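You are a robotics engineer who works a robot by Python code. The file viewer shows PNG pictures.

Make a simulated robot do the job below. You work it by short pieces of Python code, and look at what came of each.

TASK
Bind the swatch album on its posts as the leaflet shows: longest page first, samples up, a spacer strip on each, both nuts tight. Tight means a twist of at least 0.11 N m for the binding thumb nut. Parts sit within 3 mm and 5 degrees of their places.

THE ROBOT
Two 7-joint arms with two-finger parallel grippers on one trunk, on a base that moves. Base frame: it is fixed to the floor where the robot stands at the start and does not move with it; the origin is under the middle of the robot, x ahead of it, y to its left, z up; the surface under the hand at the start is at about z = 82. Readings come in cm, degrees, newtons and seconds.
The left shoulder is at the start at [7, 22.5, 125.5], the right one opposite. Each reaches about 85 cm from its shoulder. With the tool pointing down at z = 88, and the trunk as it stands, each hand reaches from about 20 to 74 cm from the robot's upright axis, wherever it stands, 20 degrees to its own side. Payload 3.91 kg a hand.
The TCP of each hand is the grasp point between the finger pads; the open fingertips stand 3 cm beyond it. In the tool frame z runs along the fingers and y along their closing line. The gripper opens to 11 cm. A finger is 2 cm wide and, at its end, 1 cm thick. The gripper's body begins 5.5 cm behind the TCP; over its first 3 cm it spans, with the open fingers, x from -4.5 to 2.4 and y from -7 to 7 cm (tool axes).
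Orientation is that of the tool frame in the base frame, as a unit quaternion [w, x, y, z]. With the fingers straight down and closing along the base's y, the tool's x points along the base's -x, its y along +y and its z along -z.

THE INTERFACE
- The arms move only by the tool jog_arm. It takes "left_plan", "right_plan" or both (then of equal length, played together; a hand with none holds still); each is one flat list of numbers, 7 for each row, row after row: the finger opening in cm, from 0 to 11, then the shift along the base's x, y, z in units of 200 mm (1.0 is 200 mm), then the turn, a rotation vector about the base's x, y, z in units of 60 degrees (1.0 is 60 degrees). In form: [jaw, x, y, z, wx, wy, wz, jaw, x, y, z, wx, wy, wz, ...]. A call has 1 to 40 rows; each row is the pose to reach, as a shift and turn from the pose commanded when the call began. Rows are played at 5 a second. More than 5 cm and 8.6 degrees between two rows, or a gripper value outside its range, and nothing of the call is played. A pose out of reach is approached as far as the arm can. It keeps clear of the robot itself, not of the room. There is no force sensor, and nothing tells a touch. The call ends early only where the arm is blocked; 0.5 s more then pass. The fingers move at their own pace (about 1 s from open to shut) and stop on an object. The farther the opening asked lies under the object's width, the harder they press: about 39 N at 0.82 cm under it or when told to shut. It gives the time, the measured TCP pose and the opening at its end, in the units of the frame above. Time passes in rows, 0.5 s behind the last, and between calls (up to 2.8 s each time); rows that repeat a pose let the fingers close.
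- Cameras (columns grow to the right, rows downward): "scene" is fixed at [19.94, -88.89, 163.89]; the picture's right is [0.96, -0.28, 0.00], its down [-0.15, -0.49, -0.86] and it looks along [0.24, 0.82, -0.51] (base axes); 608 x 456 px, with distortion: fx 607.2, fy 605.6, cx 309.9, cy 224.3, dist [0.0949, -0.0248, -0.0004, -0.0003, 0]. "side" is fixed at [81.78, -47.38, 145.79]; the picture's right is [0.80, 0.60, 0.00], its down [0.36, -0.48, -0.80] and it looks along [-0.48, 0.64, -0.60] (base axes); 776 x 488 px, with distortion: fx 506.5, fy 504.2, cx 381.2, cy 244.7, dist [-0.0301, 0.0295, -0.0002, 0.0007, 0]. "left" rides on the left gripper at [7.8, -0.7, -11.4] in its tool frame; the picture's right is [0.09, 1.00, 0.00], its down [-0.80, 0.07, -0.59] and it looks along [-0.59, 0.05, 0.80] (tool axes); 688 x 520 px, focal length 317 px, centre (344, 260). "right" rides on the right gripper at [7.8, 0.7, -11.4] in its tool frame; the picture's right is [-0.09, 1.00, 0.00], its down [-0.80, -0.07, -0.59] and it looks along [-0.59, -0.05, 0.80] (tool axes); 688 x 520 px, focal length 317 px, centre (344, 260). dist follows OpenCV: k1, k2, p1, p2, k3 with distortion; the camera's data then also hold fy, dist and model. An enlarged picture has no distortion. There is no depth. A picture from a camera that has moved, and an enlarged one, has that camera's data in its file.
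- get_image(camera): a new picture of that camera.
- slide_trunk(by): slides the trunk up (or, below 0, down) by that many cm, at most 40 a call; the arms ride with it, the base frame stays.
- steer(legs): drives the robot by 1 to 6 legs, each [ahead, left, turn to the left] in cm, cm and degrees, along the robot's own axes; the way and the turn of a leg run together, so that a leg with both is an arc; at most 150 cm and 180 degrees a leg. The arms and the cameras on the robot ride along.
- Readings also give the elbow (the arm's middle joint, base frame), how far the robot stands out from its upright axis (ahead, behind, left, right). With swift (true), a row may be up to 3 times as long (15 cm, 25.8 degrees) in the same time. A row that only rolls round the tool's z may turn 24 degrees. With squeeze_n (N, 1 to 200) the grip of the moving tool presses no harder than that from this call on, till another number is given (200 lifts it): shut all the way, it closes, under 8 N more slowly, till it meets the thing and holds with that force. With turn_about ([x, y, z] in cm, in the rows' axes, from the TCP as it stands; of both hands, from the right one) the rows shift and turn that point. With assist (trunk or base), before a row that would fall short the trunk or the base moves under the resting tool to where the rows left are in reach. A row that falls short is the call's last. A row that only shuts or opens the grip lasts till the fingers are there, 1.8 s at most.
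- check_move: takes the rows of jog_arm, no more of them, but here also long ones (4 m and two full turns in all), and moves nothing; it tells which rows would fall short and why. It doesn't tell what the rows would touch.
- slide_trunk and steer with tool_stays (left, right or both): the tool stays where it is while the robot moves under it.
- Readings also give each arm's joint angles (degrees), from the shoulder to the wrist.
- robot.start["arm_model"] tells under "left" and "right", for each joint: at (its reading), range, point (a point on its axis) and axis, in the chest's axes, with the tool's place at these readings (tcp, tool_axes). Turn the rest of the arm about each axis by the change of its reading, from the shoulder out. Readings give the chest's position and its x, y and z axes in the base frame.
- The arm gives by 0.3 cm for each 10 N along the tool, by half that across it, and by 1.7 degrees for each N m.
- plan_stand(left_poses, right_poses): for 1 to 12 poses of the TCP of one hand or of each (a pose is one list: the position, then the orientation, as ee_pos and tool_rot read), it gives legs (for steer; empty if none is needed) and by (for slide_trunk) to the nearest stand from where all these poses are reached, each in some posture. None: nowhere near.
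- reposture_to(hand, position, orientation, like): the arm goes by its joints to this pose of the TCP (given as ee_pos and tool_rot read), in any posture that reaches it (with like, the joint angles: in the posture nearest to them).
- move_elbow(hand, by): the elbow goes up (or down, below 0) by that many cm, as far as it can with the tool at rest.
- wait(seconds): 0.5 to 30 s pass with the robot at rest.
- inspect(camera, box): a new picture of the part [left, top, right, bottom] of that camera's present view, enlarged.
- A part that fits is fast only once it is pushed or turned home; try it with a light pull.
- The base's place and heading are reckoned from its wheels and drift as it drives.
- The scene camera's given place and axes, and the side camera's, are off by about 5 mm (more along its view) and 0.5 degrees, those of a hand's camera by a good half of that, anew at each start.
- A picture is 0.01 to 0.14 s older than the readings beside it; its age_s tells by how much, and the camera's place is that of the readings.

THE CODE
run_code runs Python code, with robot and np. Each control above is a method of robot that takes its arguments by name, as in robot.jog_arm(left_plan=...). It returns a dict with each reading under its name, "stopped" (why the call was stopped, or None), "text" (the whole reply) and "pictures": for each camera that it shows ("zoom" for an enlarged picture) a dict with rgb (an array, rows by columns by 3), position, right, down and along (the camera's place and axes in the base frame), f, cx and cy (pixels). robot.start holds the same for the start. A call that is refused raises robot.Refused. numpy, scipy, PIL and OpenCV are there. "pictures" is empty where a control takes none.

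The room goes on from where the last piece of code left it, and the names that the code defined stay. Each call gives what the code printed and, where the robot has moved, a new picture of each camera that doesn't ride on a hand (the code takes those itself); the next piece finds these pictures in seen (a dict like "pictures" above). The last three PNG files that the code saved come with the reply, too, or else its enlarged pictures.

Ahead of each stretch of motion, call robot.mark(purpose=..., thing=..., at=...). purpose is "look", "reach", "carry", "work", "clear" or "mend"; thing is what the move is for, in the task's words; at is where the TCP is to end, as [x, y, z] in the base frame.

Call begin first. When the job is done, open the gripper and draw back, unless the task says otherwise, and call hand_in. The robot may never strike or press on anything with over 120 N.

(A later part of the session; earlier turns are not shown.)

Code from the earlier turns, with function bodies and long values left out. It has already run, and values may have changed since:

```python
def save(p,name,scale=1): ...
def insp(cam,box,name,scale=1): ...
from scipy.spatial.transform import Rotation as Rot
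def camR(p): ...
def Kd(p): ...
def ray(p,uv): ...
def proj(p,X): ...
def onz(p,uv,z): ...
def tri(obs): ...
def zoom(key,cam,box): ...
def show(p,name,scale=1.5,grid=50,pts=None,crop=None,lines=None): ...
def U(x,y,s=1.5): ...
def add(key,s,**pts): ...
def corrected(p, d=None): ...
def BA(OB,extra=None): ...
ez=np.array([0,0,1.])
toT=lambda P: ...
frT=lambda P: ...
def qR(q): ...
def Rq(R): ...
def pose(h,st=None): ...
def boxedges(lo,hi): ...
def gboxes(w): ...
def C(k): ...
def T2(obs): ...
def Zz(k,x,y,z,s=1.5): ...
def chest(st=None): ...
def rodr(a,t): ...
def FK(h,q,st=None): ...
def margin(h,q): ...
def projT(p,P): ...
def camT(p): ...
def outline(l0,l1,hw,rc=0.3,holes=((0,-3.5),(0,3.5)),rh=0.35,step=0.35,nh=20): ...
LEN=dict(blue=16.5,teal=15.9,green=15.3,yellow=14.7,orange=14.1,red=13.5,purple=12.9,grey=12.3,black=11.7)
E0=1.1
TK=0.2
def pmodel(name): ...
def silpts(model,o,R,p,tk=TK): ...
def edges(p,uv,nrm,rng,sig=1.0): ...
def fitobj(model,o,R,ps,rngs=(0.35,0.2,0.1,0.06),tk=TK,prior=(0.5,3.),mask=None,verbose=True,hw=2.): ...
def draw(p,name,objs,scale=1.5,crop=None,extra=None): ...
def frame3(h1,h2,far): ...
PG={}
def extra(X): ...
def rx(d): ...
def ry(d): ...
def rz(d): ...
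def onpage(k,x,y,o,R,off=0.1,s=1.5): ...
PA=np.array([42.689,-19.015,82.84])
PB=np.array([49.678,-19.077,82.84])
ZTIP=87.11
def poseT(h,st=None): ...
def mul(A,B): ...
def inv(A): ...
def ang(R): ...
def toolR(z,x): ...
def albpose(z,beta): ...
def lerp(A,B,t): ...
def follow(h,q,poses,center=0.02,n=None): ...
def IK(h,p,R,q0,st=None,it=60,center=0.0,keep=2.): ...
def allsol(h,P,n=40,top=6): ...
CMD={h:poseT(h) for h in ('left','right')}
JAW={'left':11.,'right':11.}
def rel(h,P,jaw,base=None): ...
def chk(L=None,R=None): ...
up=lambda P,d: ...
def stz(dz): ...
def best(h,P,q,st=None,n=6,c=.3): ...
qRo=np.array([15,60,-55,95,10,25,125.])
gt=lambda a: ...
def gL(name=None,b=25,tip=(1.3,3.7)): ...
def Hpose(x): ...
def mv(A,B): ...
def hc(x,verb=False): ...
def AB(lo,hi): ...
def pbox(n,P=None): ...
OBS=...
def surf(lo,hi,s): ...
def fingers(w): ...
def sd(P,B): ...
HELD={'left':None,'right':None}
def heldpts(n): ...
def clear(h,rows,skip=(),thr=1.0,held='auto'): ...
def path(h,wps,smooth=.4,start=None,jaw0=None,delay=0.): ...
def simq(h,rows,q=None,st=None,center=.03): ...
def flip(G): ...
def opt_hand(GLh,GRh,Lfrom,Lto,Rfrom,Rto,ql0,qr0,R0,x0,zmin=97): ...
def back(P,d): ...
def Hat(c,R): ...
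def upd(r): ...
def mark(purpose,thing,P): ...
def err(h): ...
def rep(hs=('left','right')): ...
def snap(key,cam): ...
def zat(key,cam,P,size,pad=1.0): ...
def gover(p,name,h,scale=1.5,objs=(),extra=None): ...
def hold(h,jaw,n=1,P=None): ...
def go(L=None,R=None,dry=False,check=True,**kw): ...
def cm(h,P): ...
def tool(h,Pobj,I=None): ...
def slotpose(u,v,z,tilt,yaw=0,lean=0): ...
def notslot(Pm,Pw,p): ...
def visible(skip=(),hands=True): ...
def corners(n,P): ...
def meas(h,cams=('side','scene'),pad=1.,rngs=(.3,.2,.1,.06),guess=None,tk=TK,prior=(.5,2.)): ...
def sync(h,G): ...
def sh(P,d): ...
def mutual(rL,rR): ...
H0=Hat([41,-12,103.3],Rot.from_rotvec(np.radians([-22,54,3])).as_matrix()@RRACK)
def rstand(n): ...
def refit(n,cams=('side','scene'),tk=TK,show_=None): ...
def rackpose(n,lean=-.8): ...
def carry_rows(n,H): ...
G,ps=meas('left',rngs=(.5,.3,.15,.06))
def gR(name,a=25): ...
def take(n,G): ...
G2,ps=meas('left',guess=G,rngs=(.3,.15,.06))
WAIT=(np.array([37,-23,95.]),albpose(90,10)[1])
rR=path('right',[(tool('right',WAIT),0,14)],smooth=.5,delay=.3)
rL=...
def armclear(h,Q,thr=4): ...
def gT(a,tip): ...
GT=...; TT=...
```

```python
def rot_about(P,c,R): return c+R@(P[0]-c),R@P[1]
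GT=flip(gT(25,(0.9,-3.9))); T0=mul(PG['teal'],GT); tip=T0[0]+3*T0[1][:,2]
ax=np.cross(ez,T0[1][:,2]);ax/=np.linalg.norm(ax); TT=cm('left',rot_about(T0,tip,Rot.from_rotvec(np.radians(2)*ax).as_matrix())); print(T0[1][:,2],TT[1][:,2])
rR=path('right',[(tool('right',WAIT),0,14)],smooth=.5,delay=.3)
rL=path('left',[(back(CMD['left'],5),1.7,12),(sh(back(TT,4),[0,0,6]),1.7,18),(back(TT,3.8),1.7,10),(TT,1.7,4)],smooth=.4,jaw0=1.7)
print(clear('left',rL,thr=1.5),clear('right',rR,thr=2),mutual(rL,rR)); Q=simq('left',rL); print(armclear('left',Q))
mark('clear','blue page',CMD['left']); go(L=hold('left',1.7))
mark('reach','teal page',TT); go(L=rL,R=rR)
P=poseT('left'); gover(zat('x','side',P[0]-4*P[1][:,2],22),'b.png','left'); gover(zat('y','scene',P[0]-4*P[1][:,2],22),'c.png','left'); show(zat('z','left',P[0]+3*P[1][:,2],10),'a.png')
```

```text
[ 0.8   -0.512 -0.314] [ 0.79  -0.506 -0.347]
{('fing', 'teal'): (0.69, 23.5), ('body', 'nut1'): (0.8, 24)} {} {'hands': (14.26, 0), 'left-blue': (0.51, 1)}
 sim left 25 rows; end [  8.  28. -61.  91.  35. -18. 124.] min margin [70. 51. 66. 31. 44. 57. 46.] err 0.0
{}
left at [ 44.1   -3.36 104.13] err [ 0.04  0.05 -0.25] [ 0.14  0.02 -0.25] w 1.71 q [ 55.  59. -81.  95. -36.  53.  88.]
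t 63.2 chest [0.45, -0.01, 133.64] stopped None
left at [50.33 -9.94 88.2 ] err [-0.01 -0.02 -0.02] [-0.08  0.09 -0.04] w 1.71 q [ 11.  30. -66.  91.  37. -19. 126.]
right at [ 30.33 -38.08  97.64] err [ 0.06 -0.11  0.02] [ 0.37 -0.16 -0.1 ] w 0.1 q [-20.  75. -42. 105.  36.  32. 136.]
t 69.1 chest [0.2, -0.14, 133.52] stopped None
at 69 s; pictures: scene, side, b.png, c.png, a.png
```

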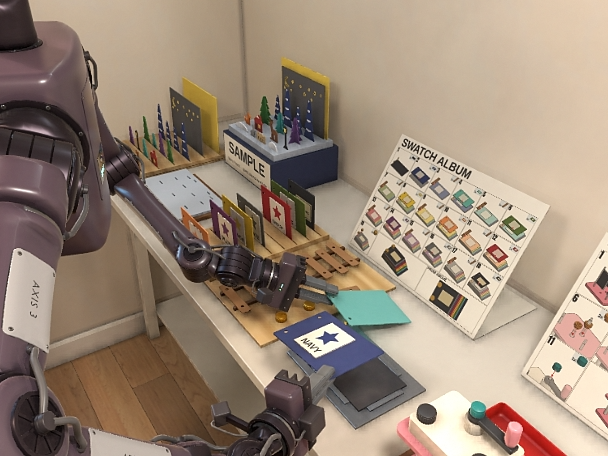

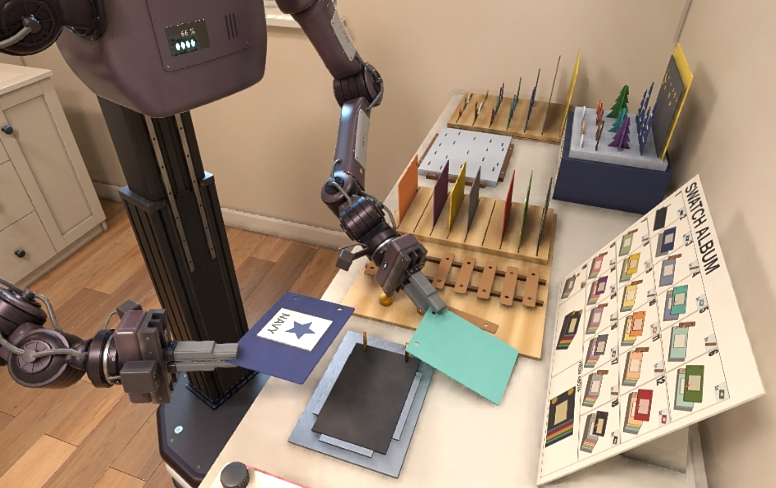

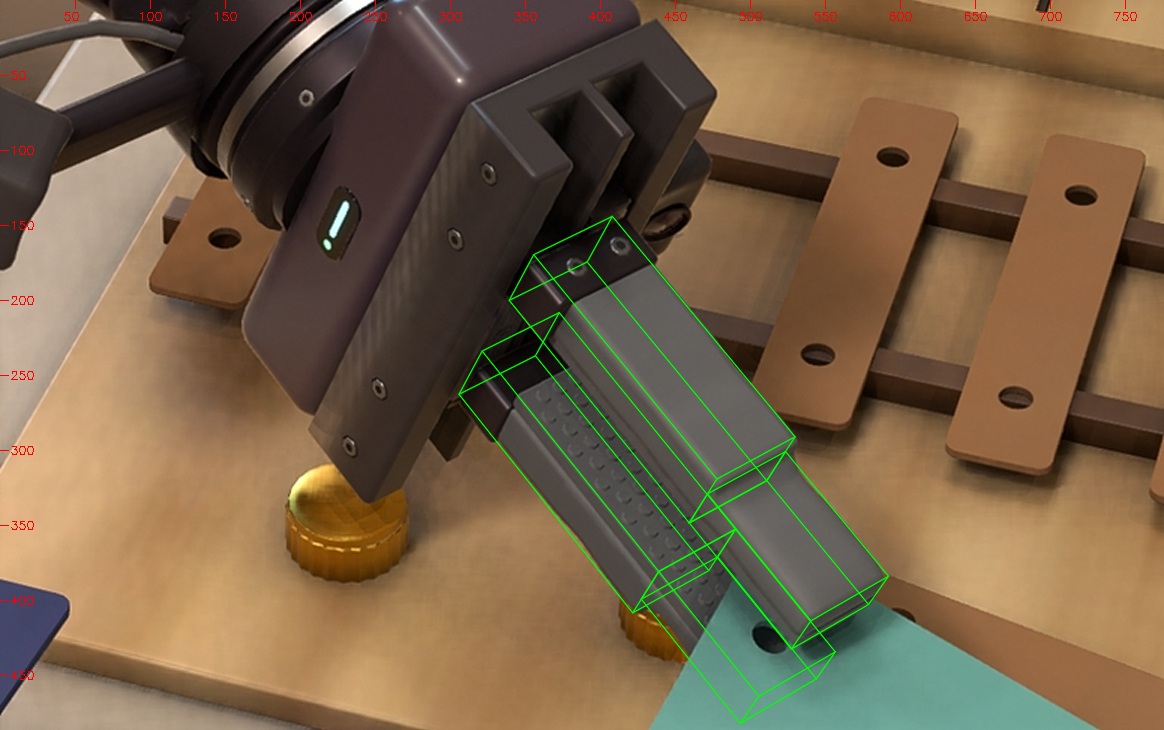

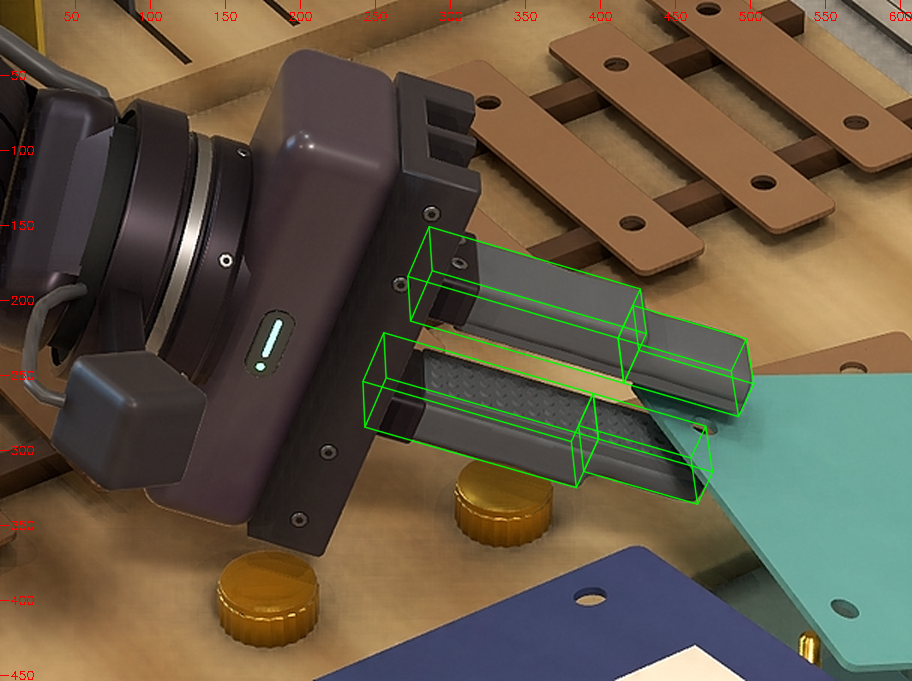

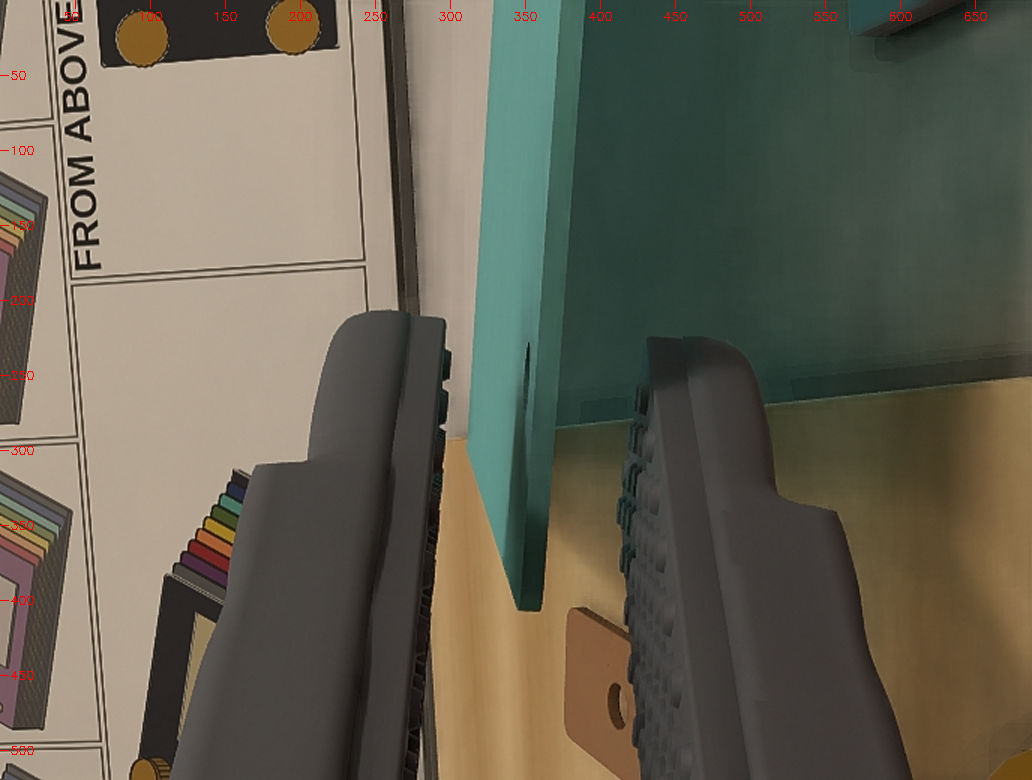

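```python
mark('reach','teal page',TT); go(L=hold('left',0))
HELD['left']=('teal',mul(inv(CMD['left']),rot_about(PG['teal'],tip,Rot.from_rotvec(np.radians(2)*ax).as_matrix()))); OBS.pop('teal')
HT=(np.array([48,-3,99.]),rz(15)@albpose(90,8)[1])
TH_=tool('left',HT); c0=CMD['left']
A=sh(c0,[.5,.3,4]); B=(np.array([49,-5,99.5]),toolR([.75,-.66,0],c0[1][:,0])@rz(-20))
print(Rot.from_matrix(B[1].T@TH_[1]).as_rotvec(degrees=True))
Cc=((B[0]+TH_[0])/2+[0,0,1.5],toolR(B[1][:,2]+TH_[1][:,2],(B[1]@rz(-80))[:,0]))
rL=path('left',[(A,0,7),(B,0,14),(Cc,0,14),(TH_,0,14)],smooth=.5)
Gb,ps=meas('right'); sync('right',Gb); print(Gb[0]-WAIT[0],np.degrees(Rot.from_matrix(Gb[1]@WAIT[1].T).as_rotvec()))
rR=path('right',[(tool('right',albpose(90.5,10)),0,10),(tool('right',albpose(87.9,10)),0,5)],smooth=.5,delay=3.5)
print(clear('left',rL,thr=2),clear('right',rR,thr=2),mutual(rL,rR)); Q=simq('left',rL); print(armclear('left',Q)); simq('right',rR); go(L=rL,R=rR,dry=True)
print(best('right',mul(HT,gR('teal')),qRo))
```

```text
left at [50.39 -9.94 88.26] err [ 0.06 -0.02  0.04] [-0.36 -0.35 -0.08] w 0.13 q [ 10.  29. -66.  91.  38. -19. 126.]
t 70.0 chest [0.18, -0.14, 133.53] stopped None
[ -14.716    6.996 -159.51 ]
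  fit d [-0.076  0.078 -0.018  0.307 -0.038 -0.016] inl [(167, 177), (146, 178)]
[ 0.015 -0.04   0.076] [ 0.499 -0.265 -0.143]
{('held', 'table'): (-0.15, 0), ('held', 'tray'): (-0.02, 0), ('held', 'postB'): (0.23, 0), ('body', 'nut1'): (1.1, 0)} {('held', 'postA'): (0.64, 27), ('held', 'postB'): (0.64, 27)} {'hands': (22.92, 1), 'left-blue': (8.54, 0), 'right-teal': (15.36, 24)}
 sim left 30 rows; end [ 15.   8. -45.  31. -82. 113. 170.] min margin [37.  2. 82. 27.  2.  2.  2.] err 0.855
{'orange': (-0.0, 27), 'rails': (-4.9, 27), 'rack': (-2.6, 27), 'table': (-6.2, 29), 'tray': (-5.7, 29)}
 sim right 28 rows; end [ -0.  52. -47.  87.  14.  31. 123.] min margin [ 46.  72. 100.  39.  50.  83.  37.] err 0.0
CHECK: left hand would fall short: row 18, 19, 20, 21, 22, 23, 24, 25, 26, 27, 28, 29, 30 (row 18: the arm would meet the robot's body; short by 0.4 cm and 10.0 degrees; another posture of the arm reaches the last pose; with assist the robot looks for a place from which the rows are in reach)
dry ok 30 rows
(array([ 15.123,  47.296, -53.471, 102.793,  -1.082,  15.861, 121.585]), np.float64(1.5415969729654819e-09))
at 70 s; pictures: scene, side, 204_zoom.png, 205_zoom.png
```

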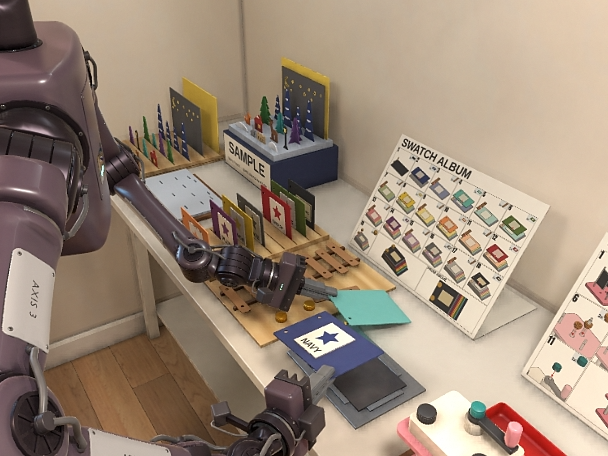

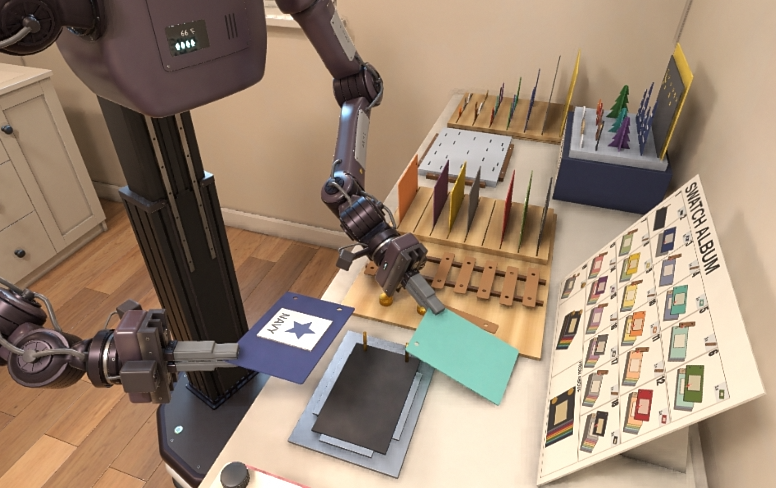

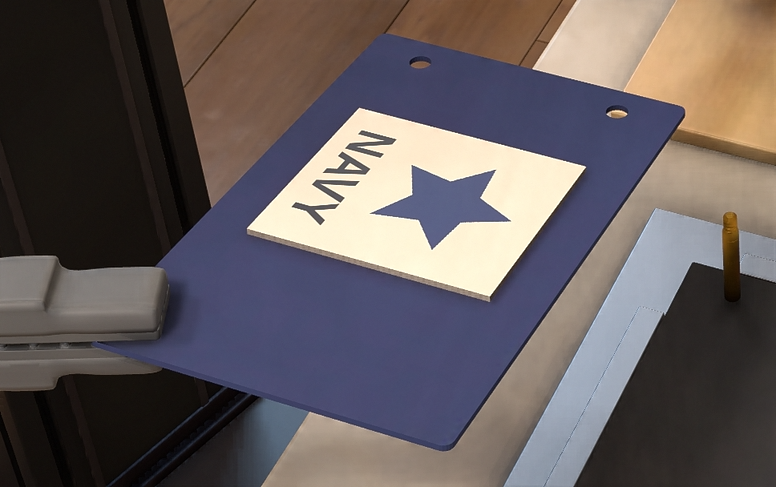

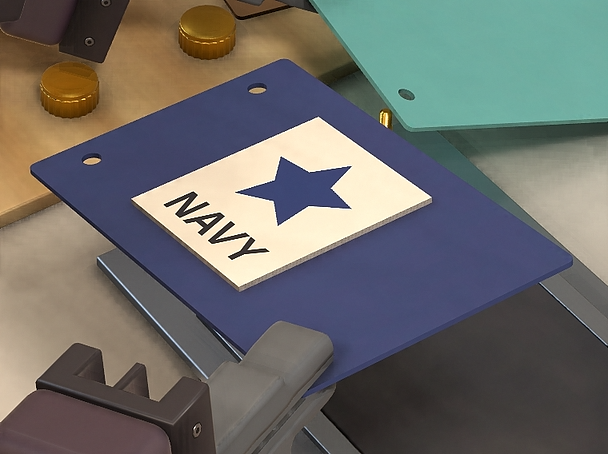

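```python
B=(np.array([49,-5,99.5]),toolR([.75,-.66,0],c0[1][:,0])@rz(25))
Cc=((B[0]+TH_[0])/2+[0,0,1.5],toolR(B[1][:,2]+TH_[1][:,2],(B[1]@rz(78))[:,0]))
rL=path('left',[(A,0,7),(B,0,14),(Cc,0,14),(TH_,0,14)],smooth=.5)
print(clear('left',rL,thr=3),mutual(rL,rR)); Q=simq('left',rL); print(armclear('left',Q,5),toT(FK('left',Q[-1])[2][3:6])); go(L=rL,R=rR,dry=True)
```

```text
{('body', 'table'): (2.93, 0), ('held', 'table'): (-0.15, 0), ('body', 'tray'): (2.08, 0), ('held', 'tray'): (-0.02, 0), ('body', 'rails'): (2.14, 0), ('held', 'jig'): (2.53, 0), ('held', 'postB'): (0.23, 0), ('body', 'nut1'): (1.1, 0)} {'hands': (22.92, 1), 'left-blue': (8.54, 0), 'right-teal': (17.01, 29)}
 sim left 30 rows; end [ 19.  53. -92. 105.  60.  12. -44.] min margin [77. 53. 55. 35. 23. 92. 45.] err 0.0
{'orange': (3.6, 29)} [[ 26.393  38.768 115.123]
 [ 24.914  17.059  96.615]
 [ 30.49   12.044  96.358]]
CHECK: left hand would fall short: row 29, 30 (row 29: the arm would meet the robot's body; short by 0.1 cm and 104.0 degrees; another posture of the arm reaches the last pose; with assist the robot looks for a place from which the rows are in reach)
dry ok 30 rows
at 70 s; pictures: scene, side
```

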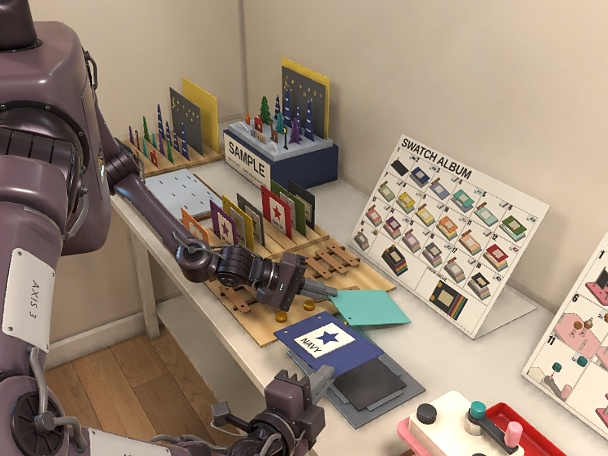

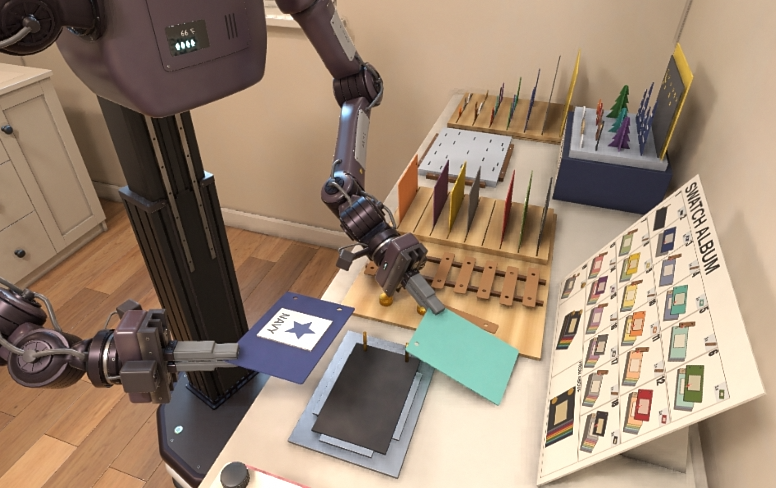

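```python
def flat(h,rows):
    out=[];prev=np.zeros(3)
    for P,j in rows:
        r=rel(h,P,j); v=np.array(r[4:])*60; n=np.linalg.norm(v)
        if n>90:
            v2=v*(1-360/n)
            if np.linalg.norm(v2-prev)<np.linalg.norm(v-prev): v=v2
        prev=v; out+=r[:4]+[float(x) for x in v/60]
    return out
def go(L=None,R=None,dry=False,check=True,quiet=False,**kw):
    plans={h:list(r) for h,r in (('left',L),('right',R)) if r}
    n=max(len(r) for r in plans.values())
    for h in plans: plans[h]+=[plans[h][-1]]*(n-len(plans[h]))
    for h,r in plans.items():
        prev=CMD[h]
        for P,j in r:
            d=np.linalg.norm(P[0]-prev[0]);a=ang(P[1]@prev[1].T); roll=np.degrees(np.arccos(np.clip(P[1][:,2]@prev[1][:,2],-1,1)))<.05
            assert d<4.98 and a<(23.9 if roll else 8.58),(h,d,a); prev=P
    assert n<=40,n
    args={h+'_plan':flat(h,r) for h,r in plans.items()}
    if check:
        t=robot.check_move(**args)['text']
        if not t.startswith('every row'): print('CHECK:',t); assert dry,'not in reach'
    if dry: print('dry',n,'rows'); return
    r=upd(robot.jog_arm(**args,**kw))
    for h in plans: CMD[h],JAW[h]=plans[h][-1]
    if r['stopped']:
        print('STOPPED',r['stopped'],r['text'])
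        for h in plans: CMD[h]=poseT(h)
        raise RuntimeError('stopped')
    if not quiet: rep(list(plans))
    return r
HT=(np.array([49,-5,100.5]),rz(15)@albpose(90,4)[1]); TH_=tool('left',HT)
Cc=((B[0]+TH_[0])/2+[0,0,1.],toolR(B[1][:,2]+TH_[1][:,2],(B[1]@rz(78))[:,0]))
rL=path('left',[(A,0,7),(B,0,14),(Cc,0,14),(TH_,0,14)],smooth=.5)
print(clear('left',rL[3:],thr=3),mutual(rL,rR)); Q=simq('left',rL); print(armclear('left',Q,5)); go(L=rL,R=rR,dry=True)
```

```text
{} {'hands': (22.92, 1), 'left-blue': (8.54, 0), 'right-teal': (16.08, 29)}
 sim left 30 rows; end [ 23.  54. -93. 110.  56.   5. -48.] min margin [77. 53. 54. 34. 28. 92. 45.] err 0.0
{'orange': (5.0, 9)}
dry 30 rows
at 70 s; pictures: scene, side
```

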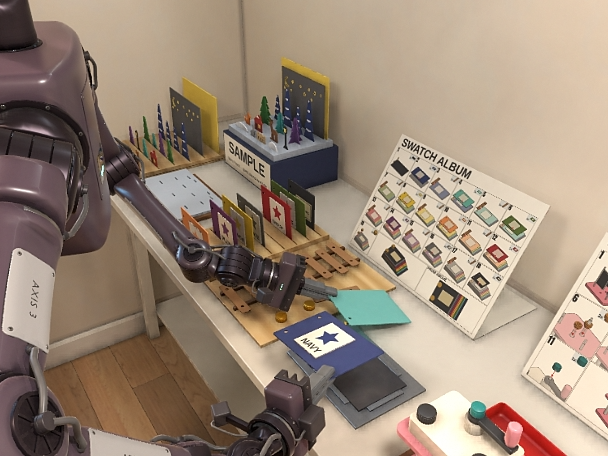

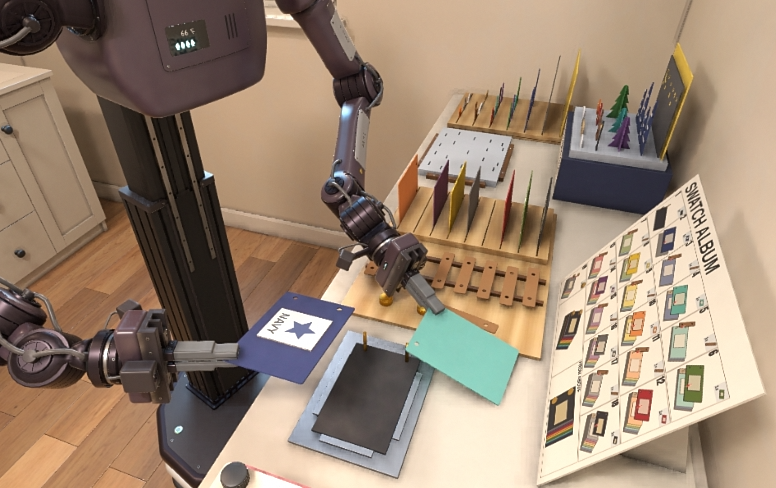

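```python
mark('carry','teal page',rL[-1][0]); go(L=rL,R=rR)
def holes(G): return np.array([[0,-3.5,0],[0,3.5,0]])@G[1].T+G[0]
def tiltof(G): return round(float(np.degrees(np.arcsin(G[1][2,0]))),1),round(float(np.degrees(np.arcsin(G[1][2,1]))),1)
def herr(G): return (holes(G)-np.array([PA,PB])*[1,1,0]).round(2).tolist(),tiltof(G)
TIPS=np.array([[*PA[:2],ZTIP],[*PB[:2],ZTIP]])
def postviews(objs=(),z=86.5):
    for c,f in (('side','a.png'),('scene','b.png')): draw(zat('v'+c,c,np.array([[*PA[:2],z],[*PB[:2],z]]),13),f,objs,extra=TIPS)
G,ps=meas('right'); print(herr(G)); postviews([(pmodel('blue'),*G)])
```

```text
left at [ 43.63  -4.43 100.41] err [0.1  0.01 0.01] [-0.03 -0.16  0.12] w 0.1 q [ 26.  54. -96. 110.  58.   4. -48.]
right at [ 39.39 -33.79  90.54] err [-0.11  0.17 -0.07] [-0.08 -0.01 -0.13] w 0.1 q [  0.  53. -49.  88.  17.  31. 124.]
t 76.6 chest [0.38, -0.06, 133.43] stopped None
  fit d [-0.034 -0.021 -0.09  -0.142  0.548  0.214] inl [(130, 178), (173, 178)]
([[-0.11, 0.13, 87.76], [-0.1, 0.14, 87.69]], (10.2, -0.5))
at 77 s; pictures: scene, side, a.png, b.png
```

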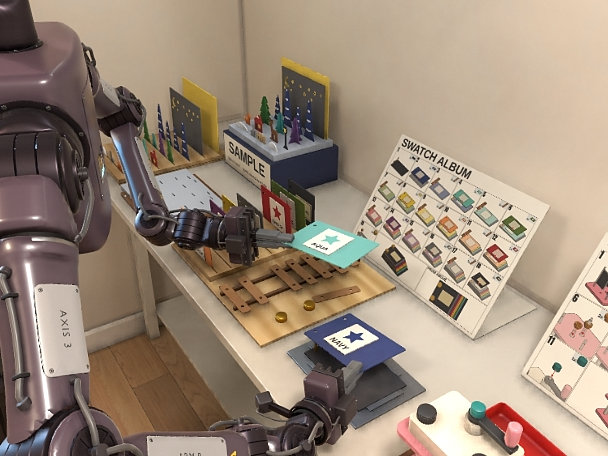

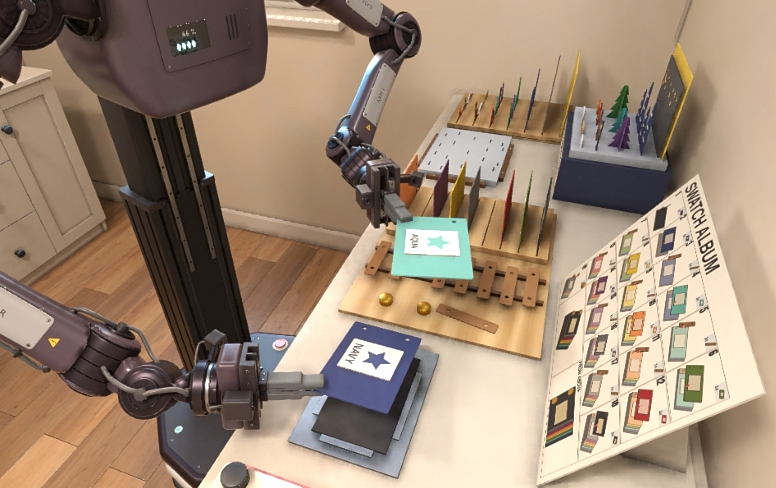

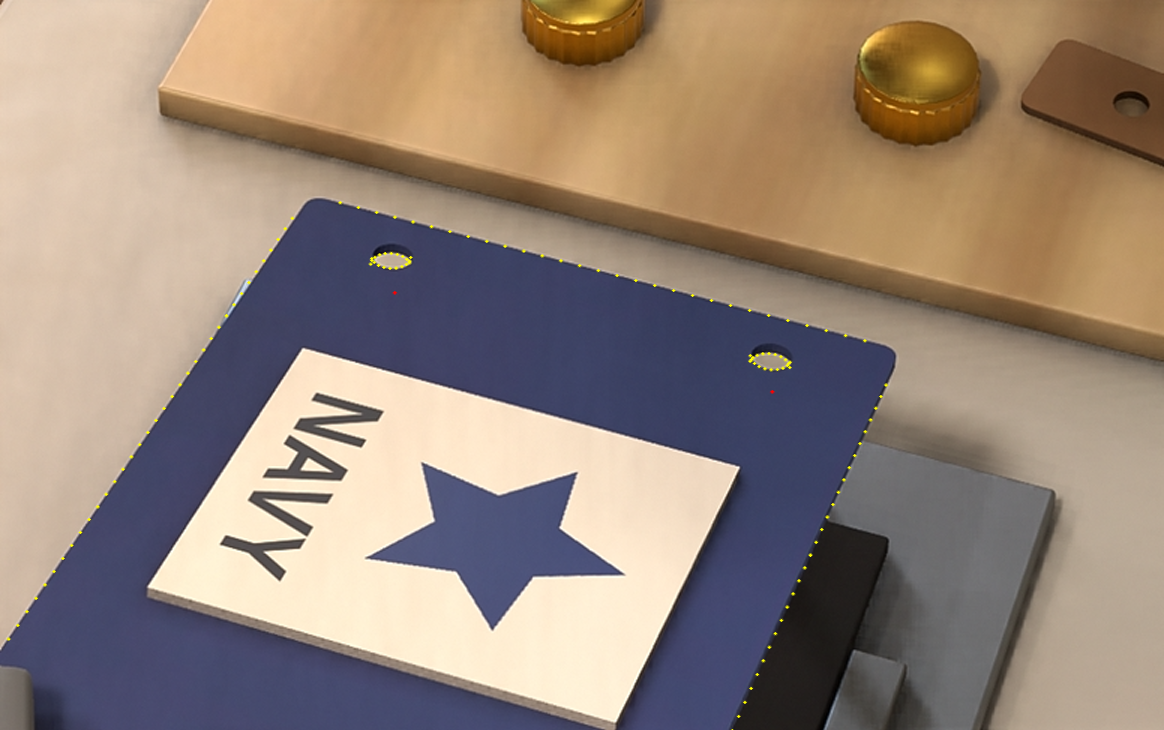

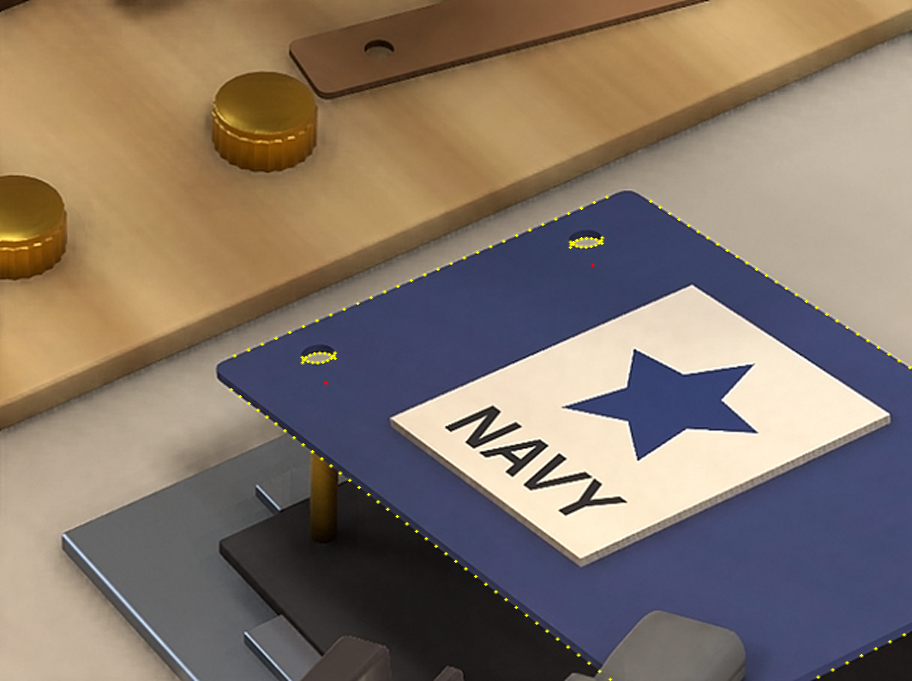

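```python
def blend(h,G,g):
    n,I=HELD[h]; HELD[h]=(n,lerp(I,mul(inv(CMD[h]),G),g)) 
def blend(h,G,g):
    n,I=HELD[h]; HELD[h]=(n,mul(inv(CMD[h]),lerp(mul(CMD[h],I),G,g)))
blend('right',G,.7)
rR=path('right',[(tool('right',albpose(87.5,10)),0,1.5,5),(tool('right',albpose(86.7,10)),0,1.5,5)],smooth=.2)
mark('carry','blue page',rR[-1][0]); go(R=rR)
G,ps=meas('right'); print(herr(G)); postviews()
```

```text
right at [ 39.33 -33.95  89.34] err [-0.21  0.11 -0.11] [-0.03 -0.14 -0.1 ] w 0.1 q [  1.  51. -49.  85.  17.  33. 123.]
t 77.8 chest [0.38, -0.06, 133.43] stopped None
  fit d [ 0.181 -0.092  0.095 -0.054  0.096  0.216] inl [(110, 155), (145, 151)]
([[0.0, -0.0, 86.7], [0.01, 0.01, 86.7]], (10.1, 0.0))
at 78 s; pictures: scene, side, a.png, b.png
```

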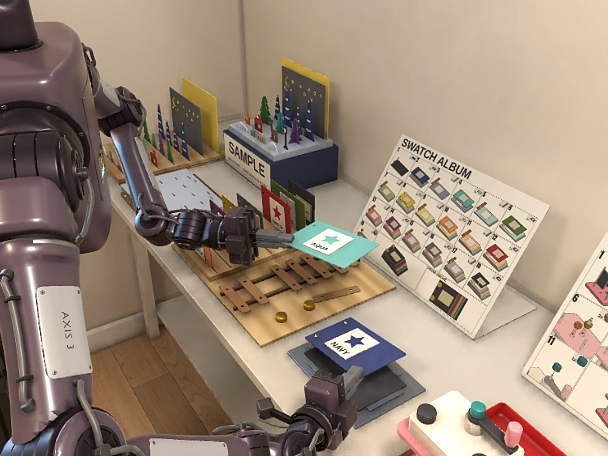

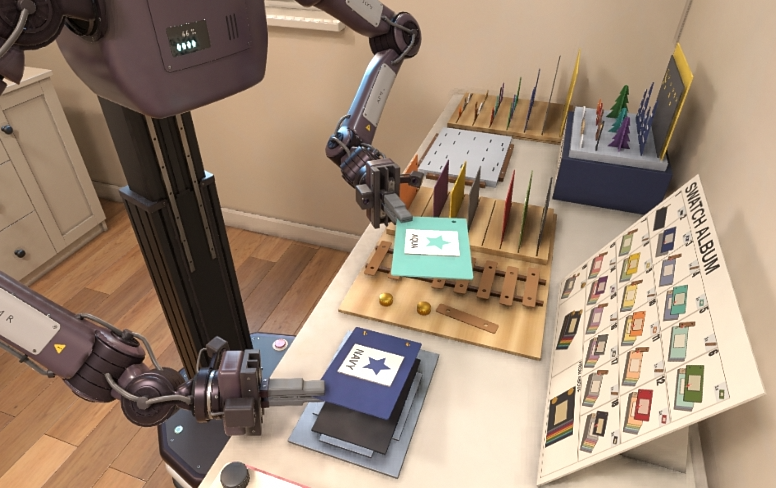

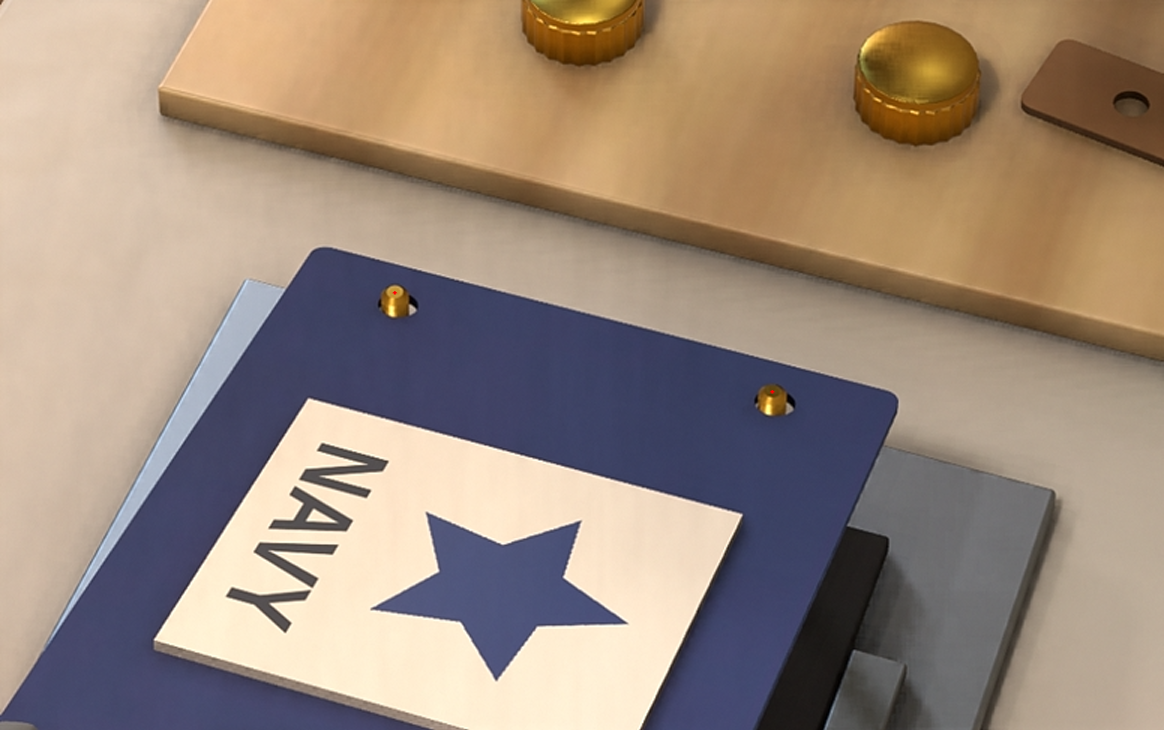

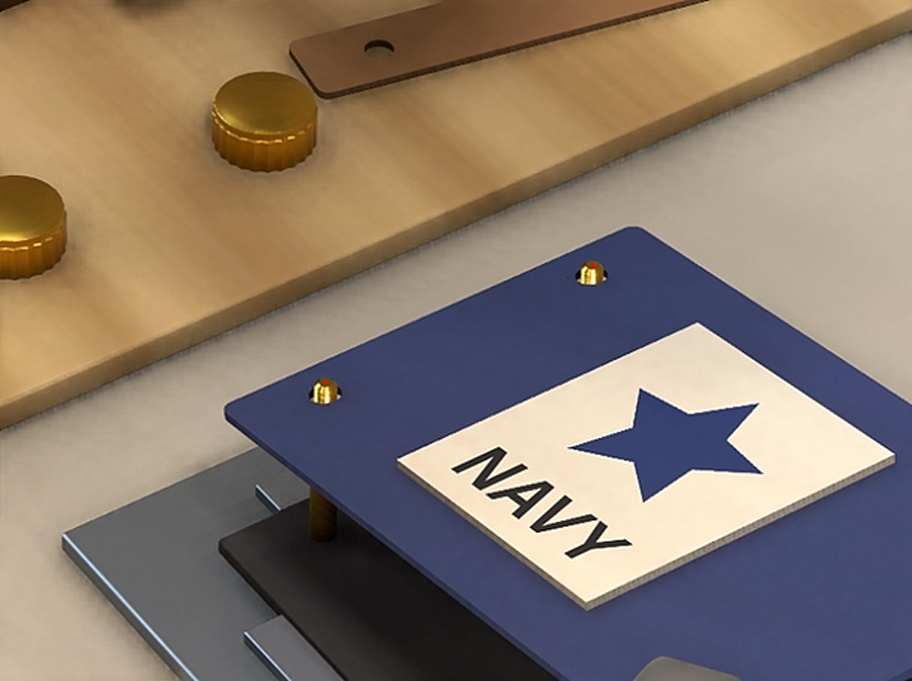

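```python
sync('right',G)
rR=path('right',[(tool('right',albpose(86.0,10)),0,1.8,5),(tool('right',albpose(85.1,13)),0,1.8,6)],smooth=.2); print(clear('right',rR,thr=1.2))
mark('carry','blue page',rR[-1][0]); go(R=rR)
G,ps=meas('right'); print(herr(G)); postviews()
```

```text
{('held', 'postA'): (-0.25, 2.5), ('held', 'postB'): (-0.25, 0), ('body', 'table'): (1.05, 5)}
right at [ 39.38 -33.78  88.61] err [-0.12  0.11 -0.01] [-0.06 -0.1  -0.05] w 0.1 q [  1.  51. -50.  84.  17.  32. 120.]
t 79.5 chest [0.37, -0.09, 133.43] stopped None
  fit d [ 0.07  -0.074  0.065  0.06   0.136  0.02 ] inl [(116, 144), (142, 147)]
([[-0.03, 0.03, 85.16], [-0.02, 0.02, 85.15]], (13.0, -0.0))
at 79 s; pictures: scene, side, a.png, b.png
```

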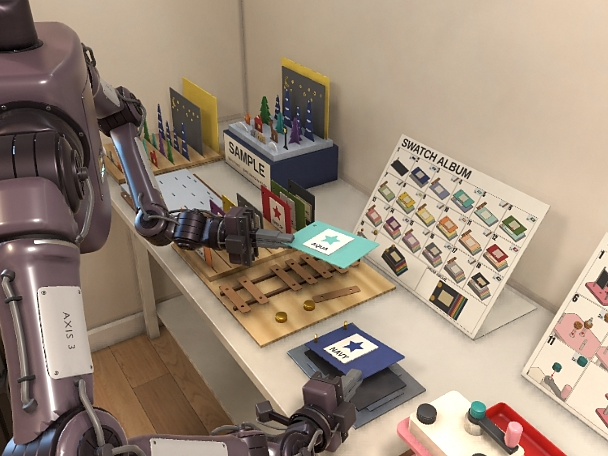

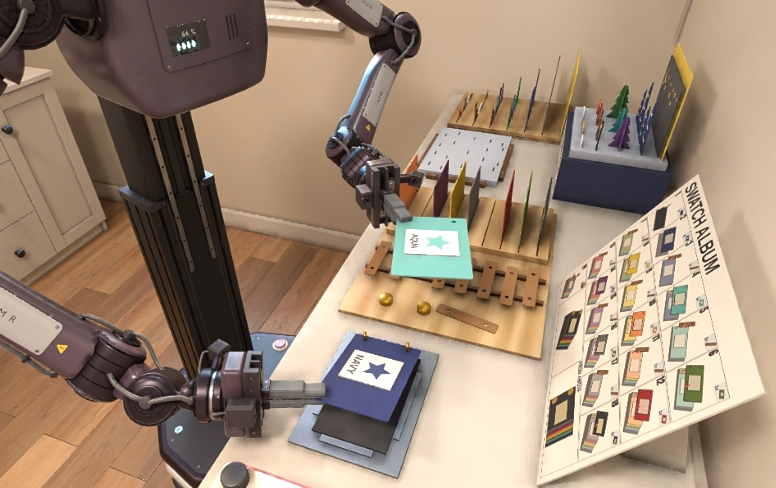

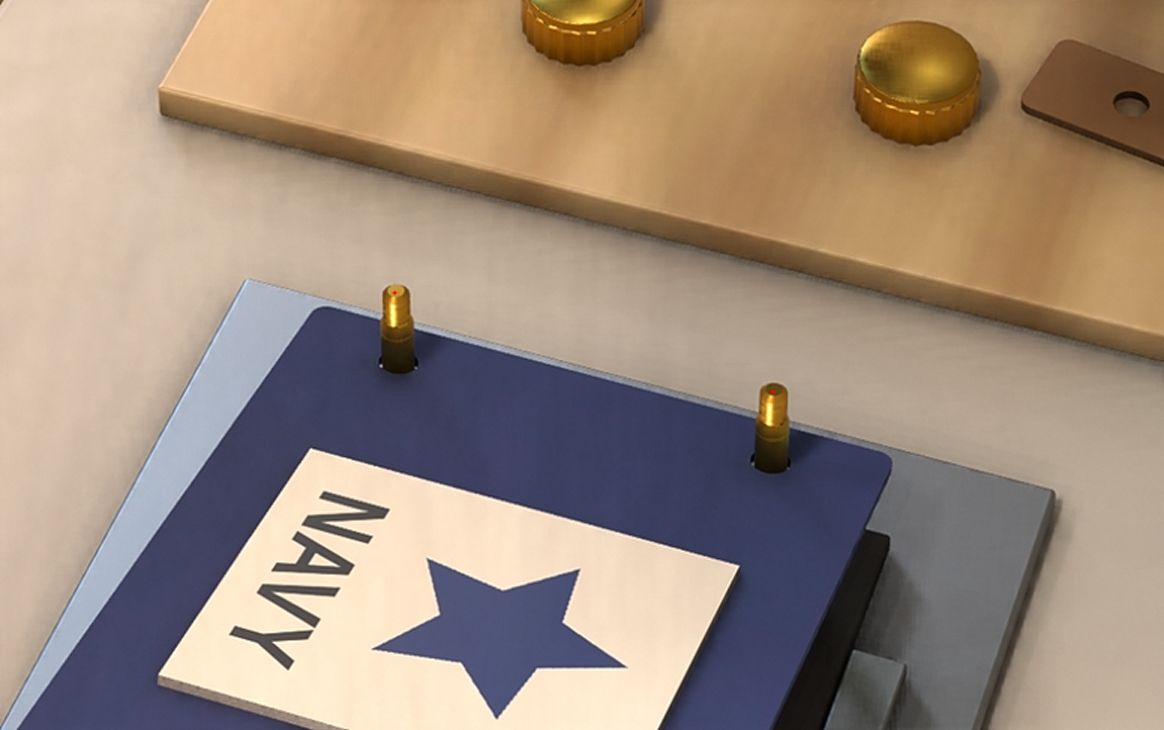

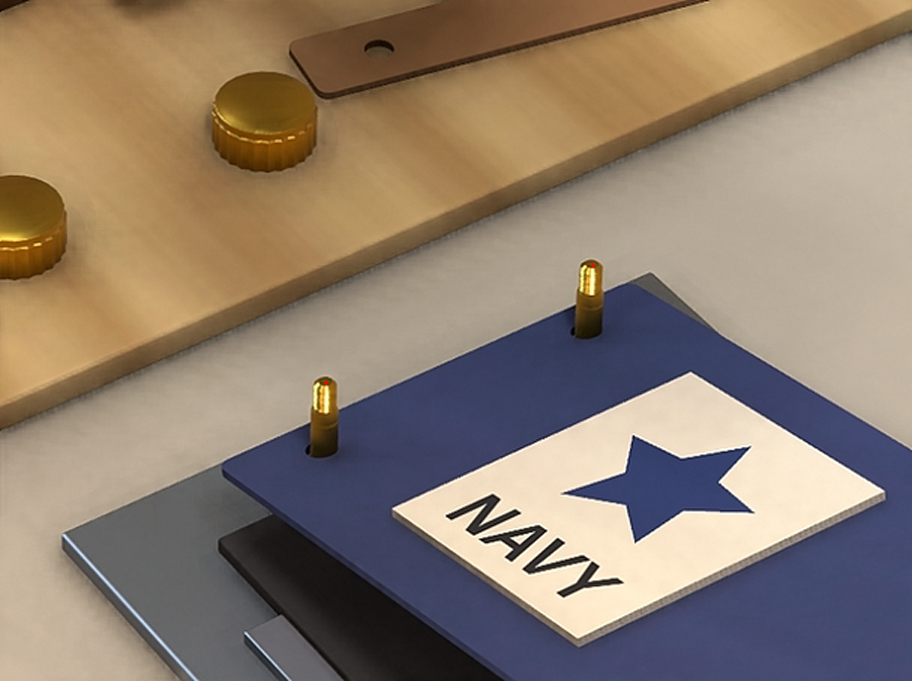

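```python
def release(n):
    rR=hold('right',2.2)+path('right',[(sh(back(CMD['right'],4.5),[0,0,.6]),2.2,7)],smooth=.3,jaw0=2.2)
    mark('clear',n+' page' if n!='black' else 'front cover',rR[-1][0]); go(R=rR); HELD['right']=None
def seated(n,z,tk=TK):
    P=albpose(z,0); ps=[zat('m'+c,c,corners(n,P),8) for c in ('side','scene')]
    G=fitobj(pmodel(n),*P,ps,mask=visible([n,'jig','stack']),rngs=(.12,.08,.05),prior=(.3,1),tk=tk); print(n,'seated?',herr(G)); draw(ps[0],'a.png',[(pmodel(n),*G)]);draw(ps[1],'b.png',[]); return G
release('blue'); Gs=seated('blue',82.95)
```

```text
right at [ 35.38 -35.71  89.56] err [-0.03 -0.01 -0.08] [ 0.04  0.02 -0.06] w 2.18 q [ -6.  57. -47.  89.  21.  34. 123.]
t 81.9 chest [0.36, -0.08, 133.43] stopped None
  fit d [-0.058  0.02  -0.004 -0.015 -0.487 -0.013] inl [(147, 154), (95, 139)]
blue seated? ([[-0.06, 0.02, 82.92], [-0.05, 0.02, 82.98]], (0.0, 0.5))
at 82 s; pictures: scene, side, a.png, b.png
```

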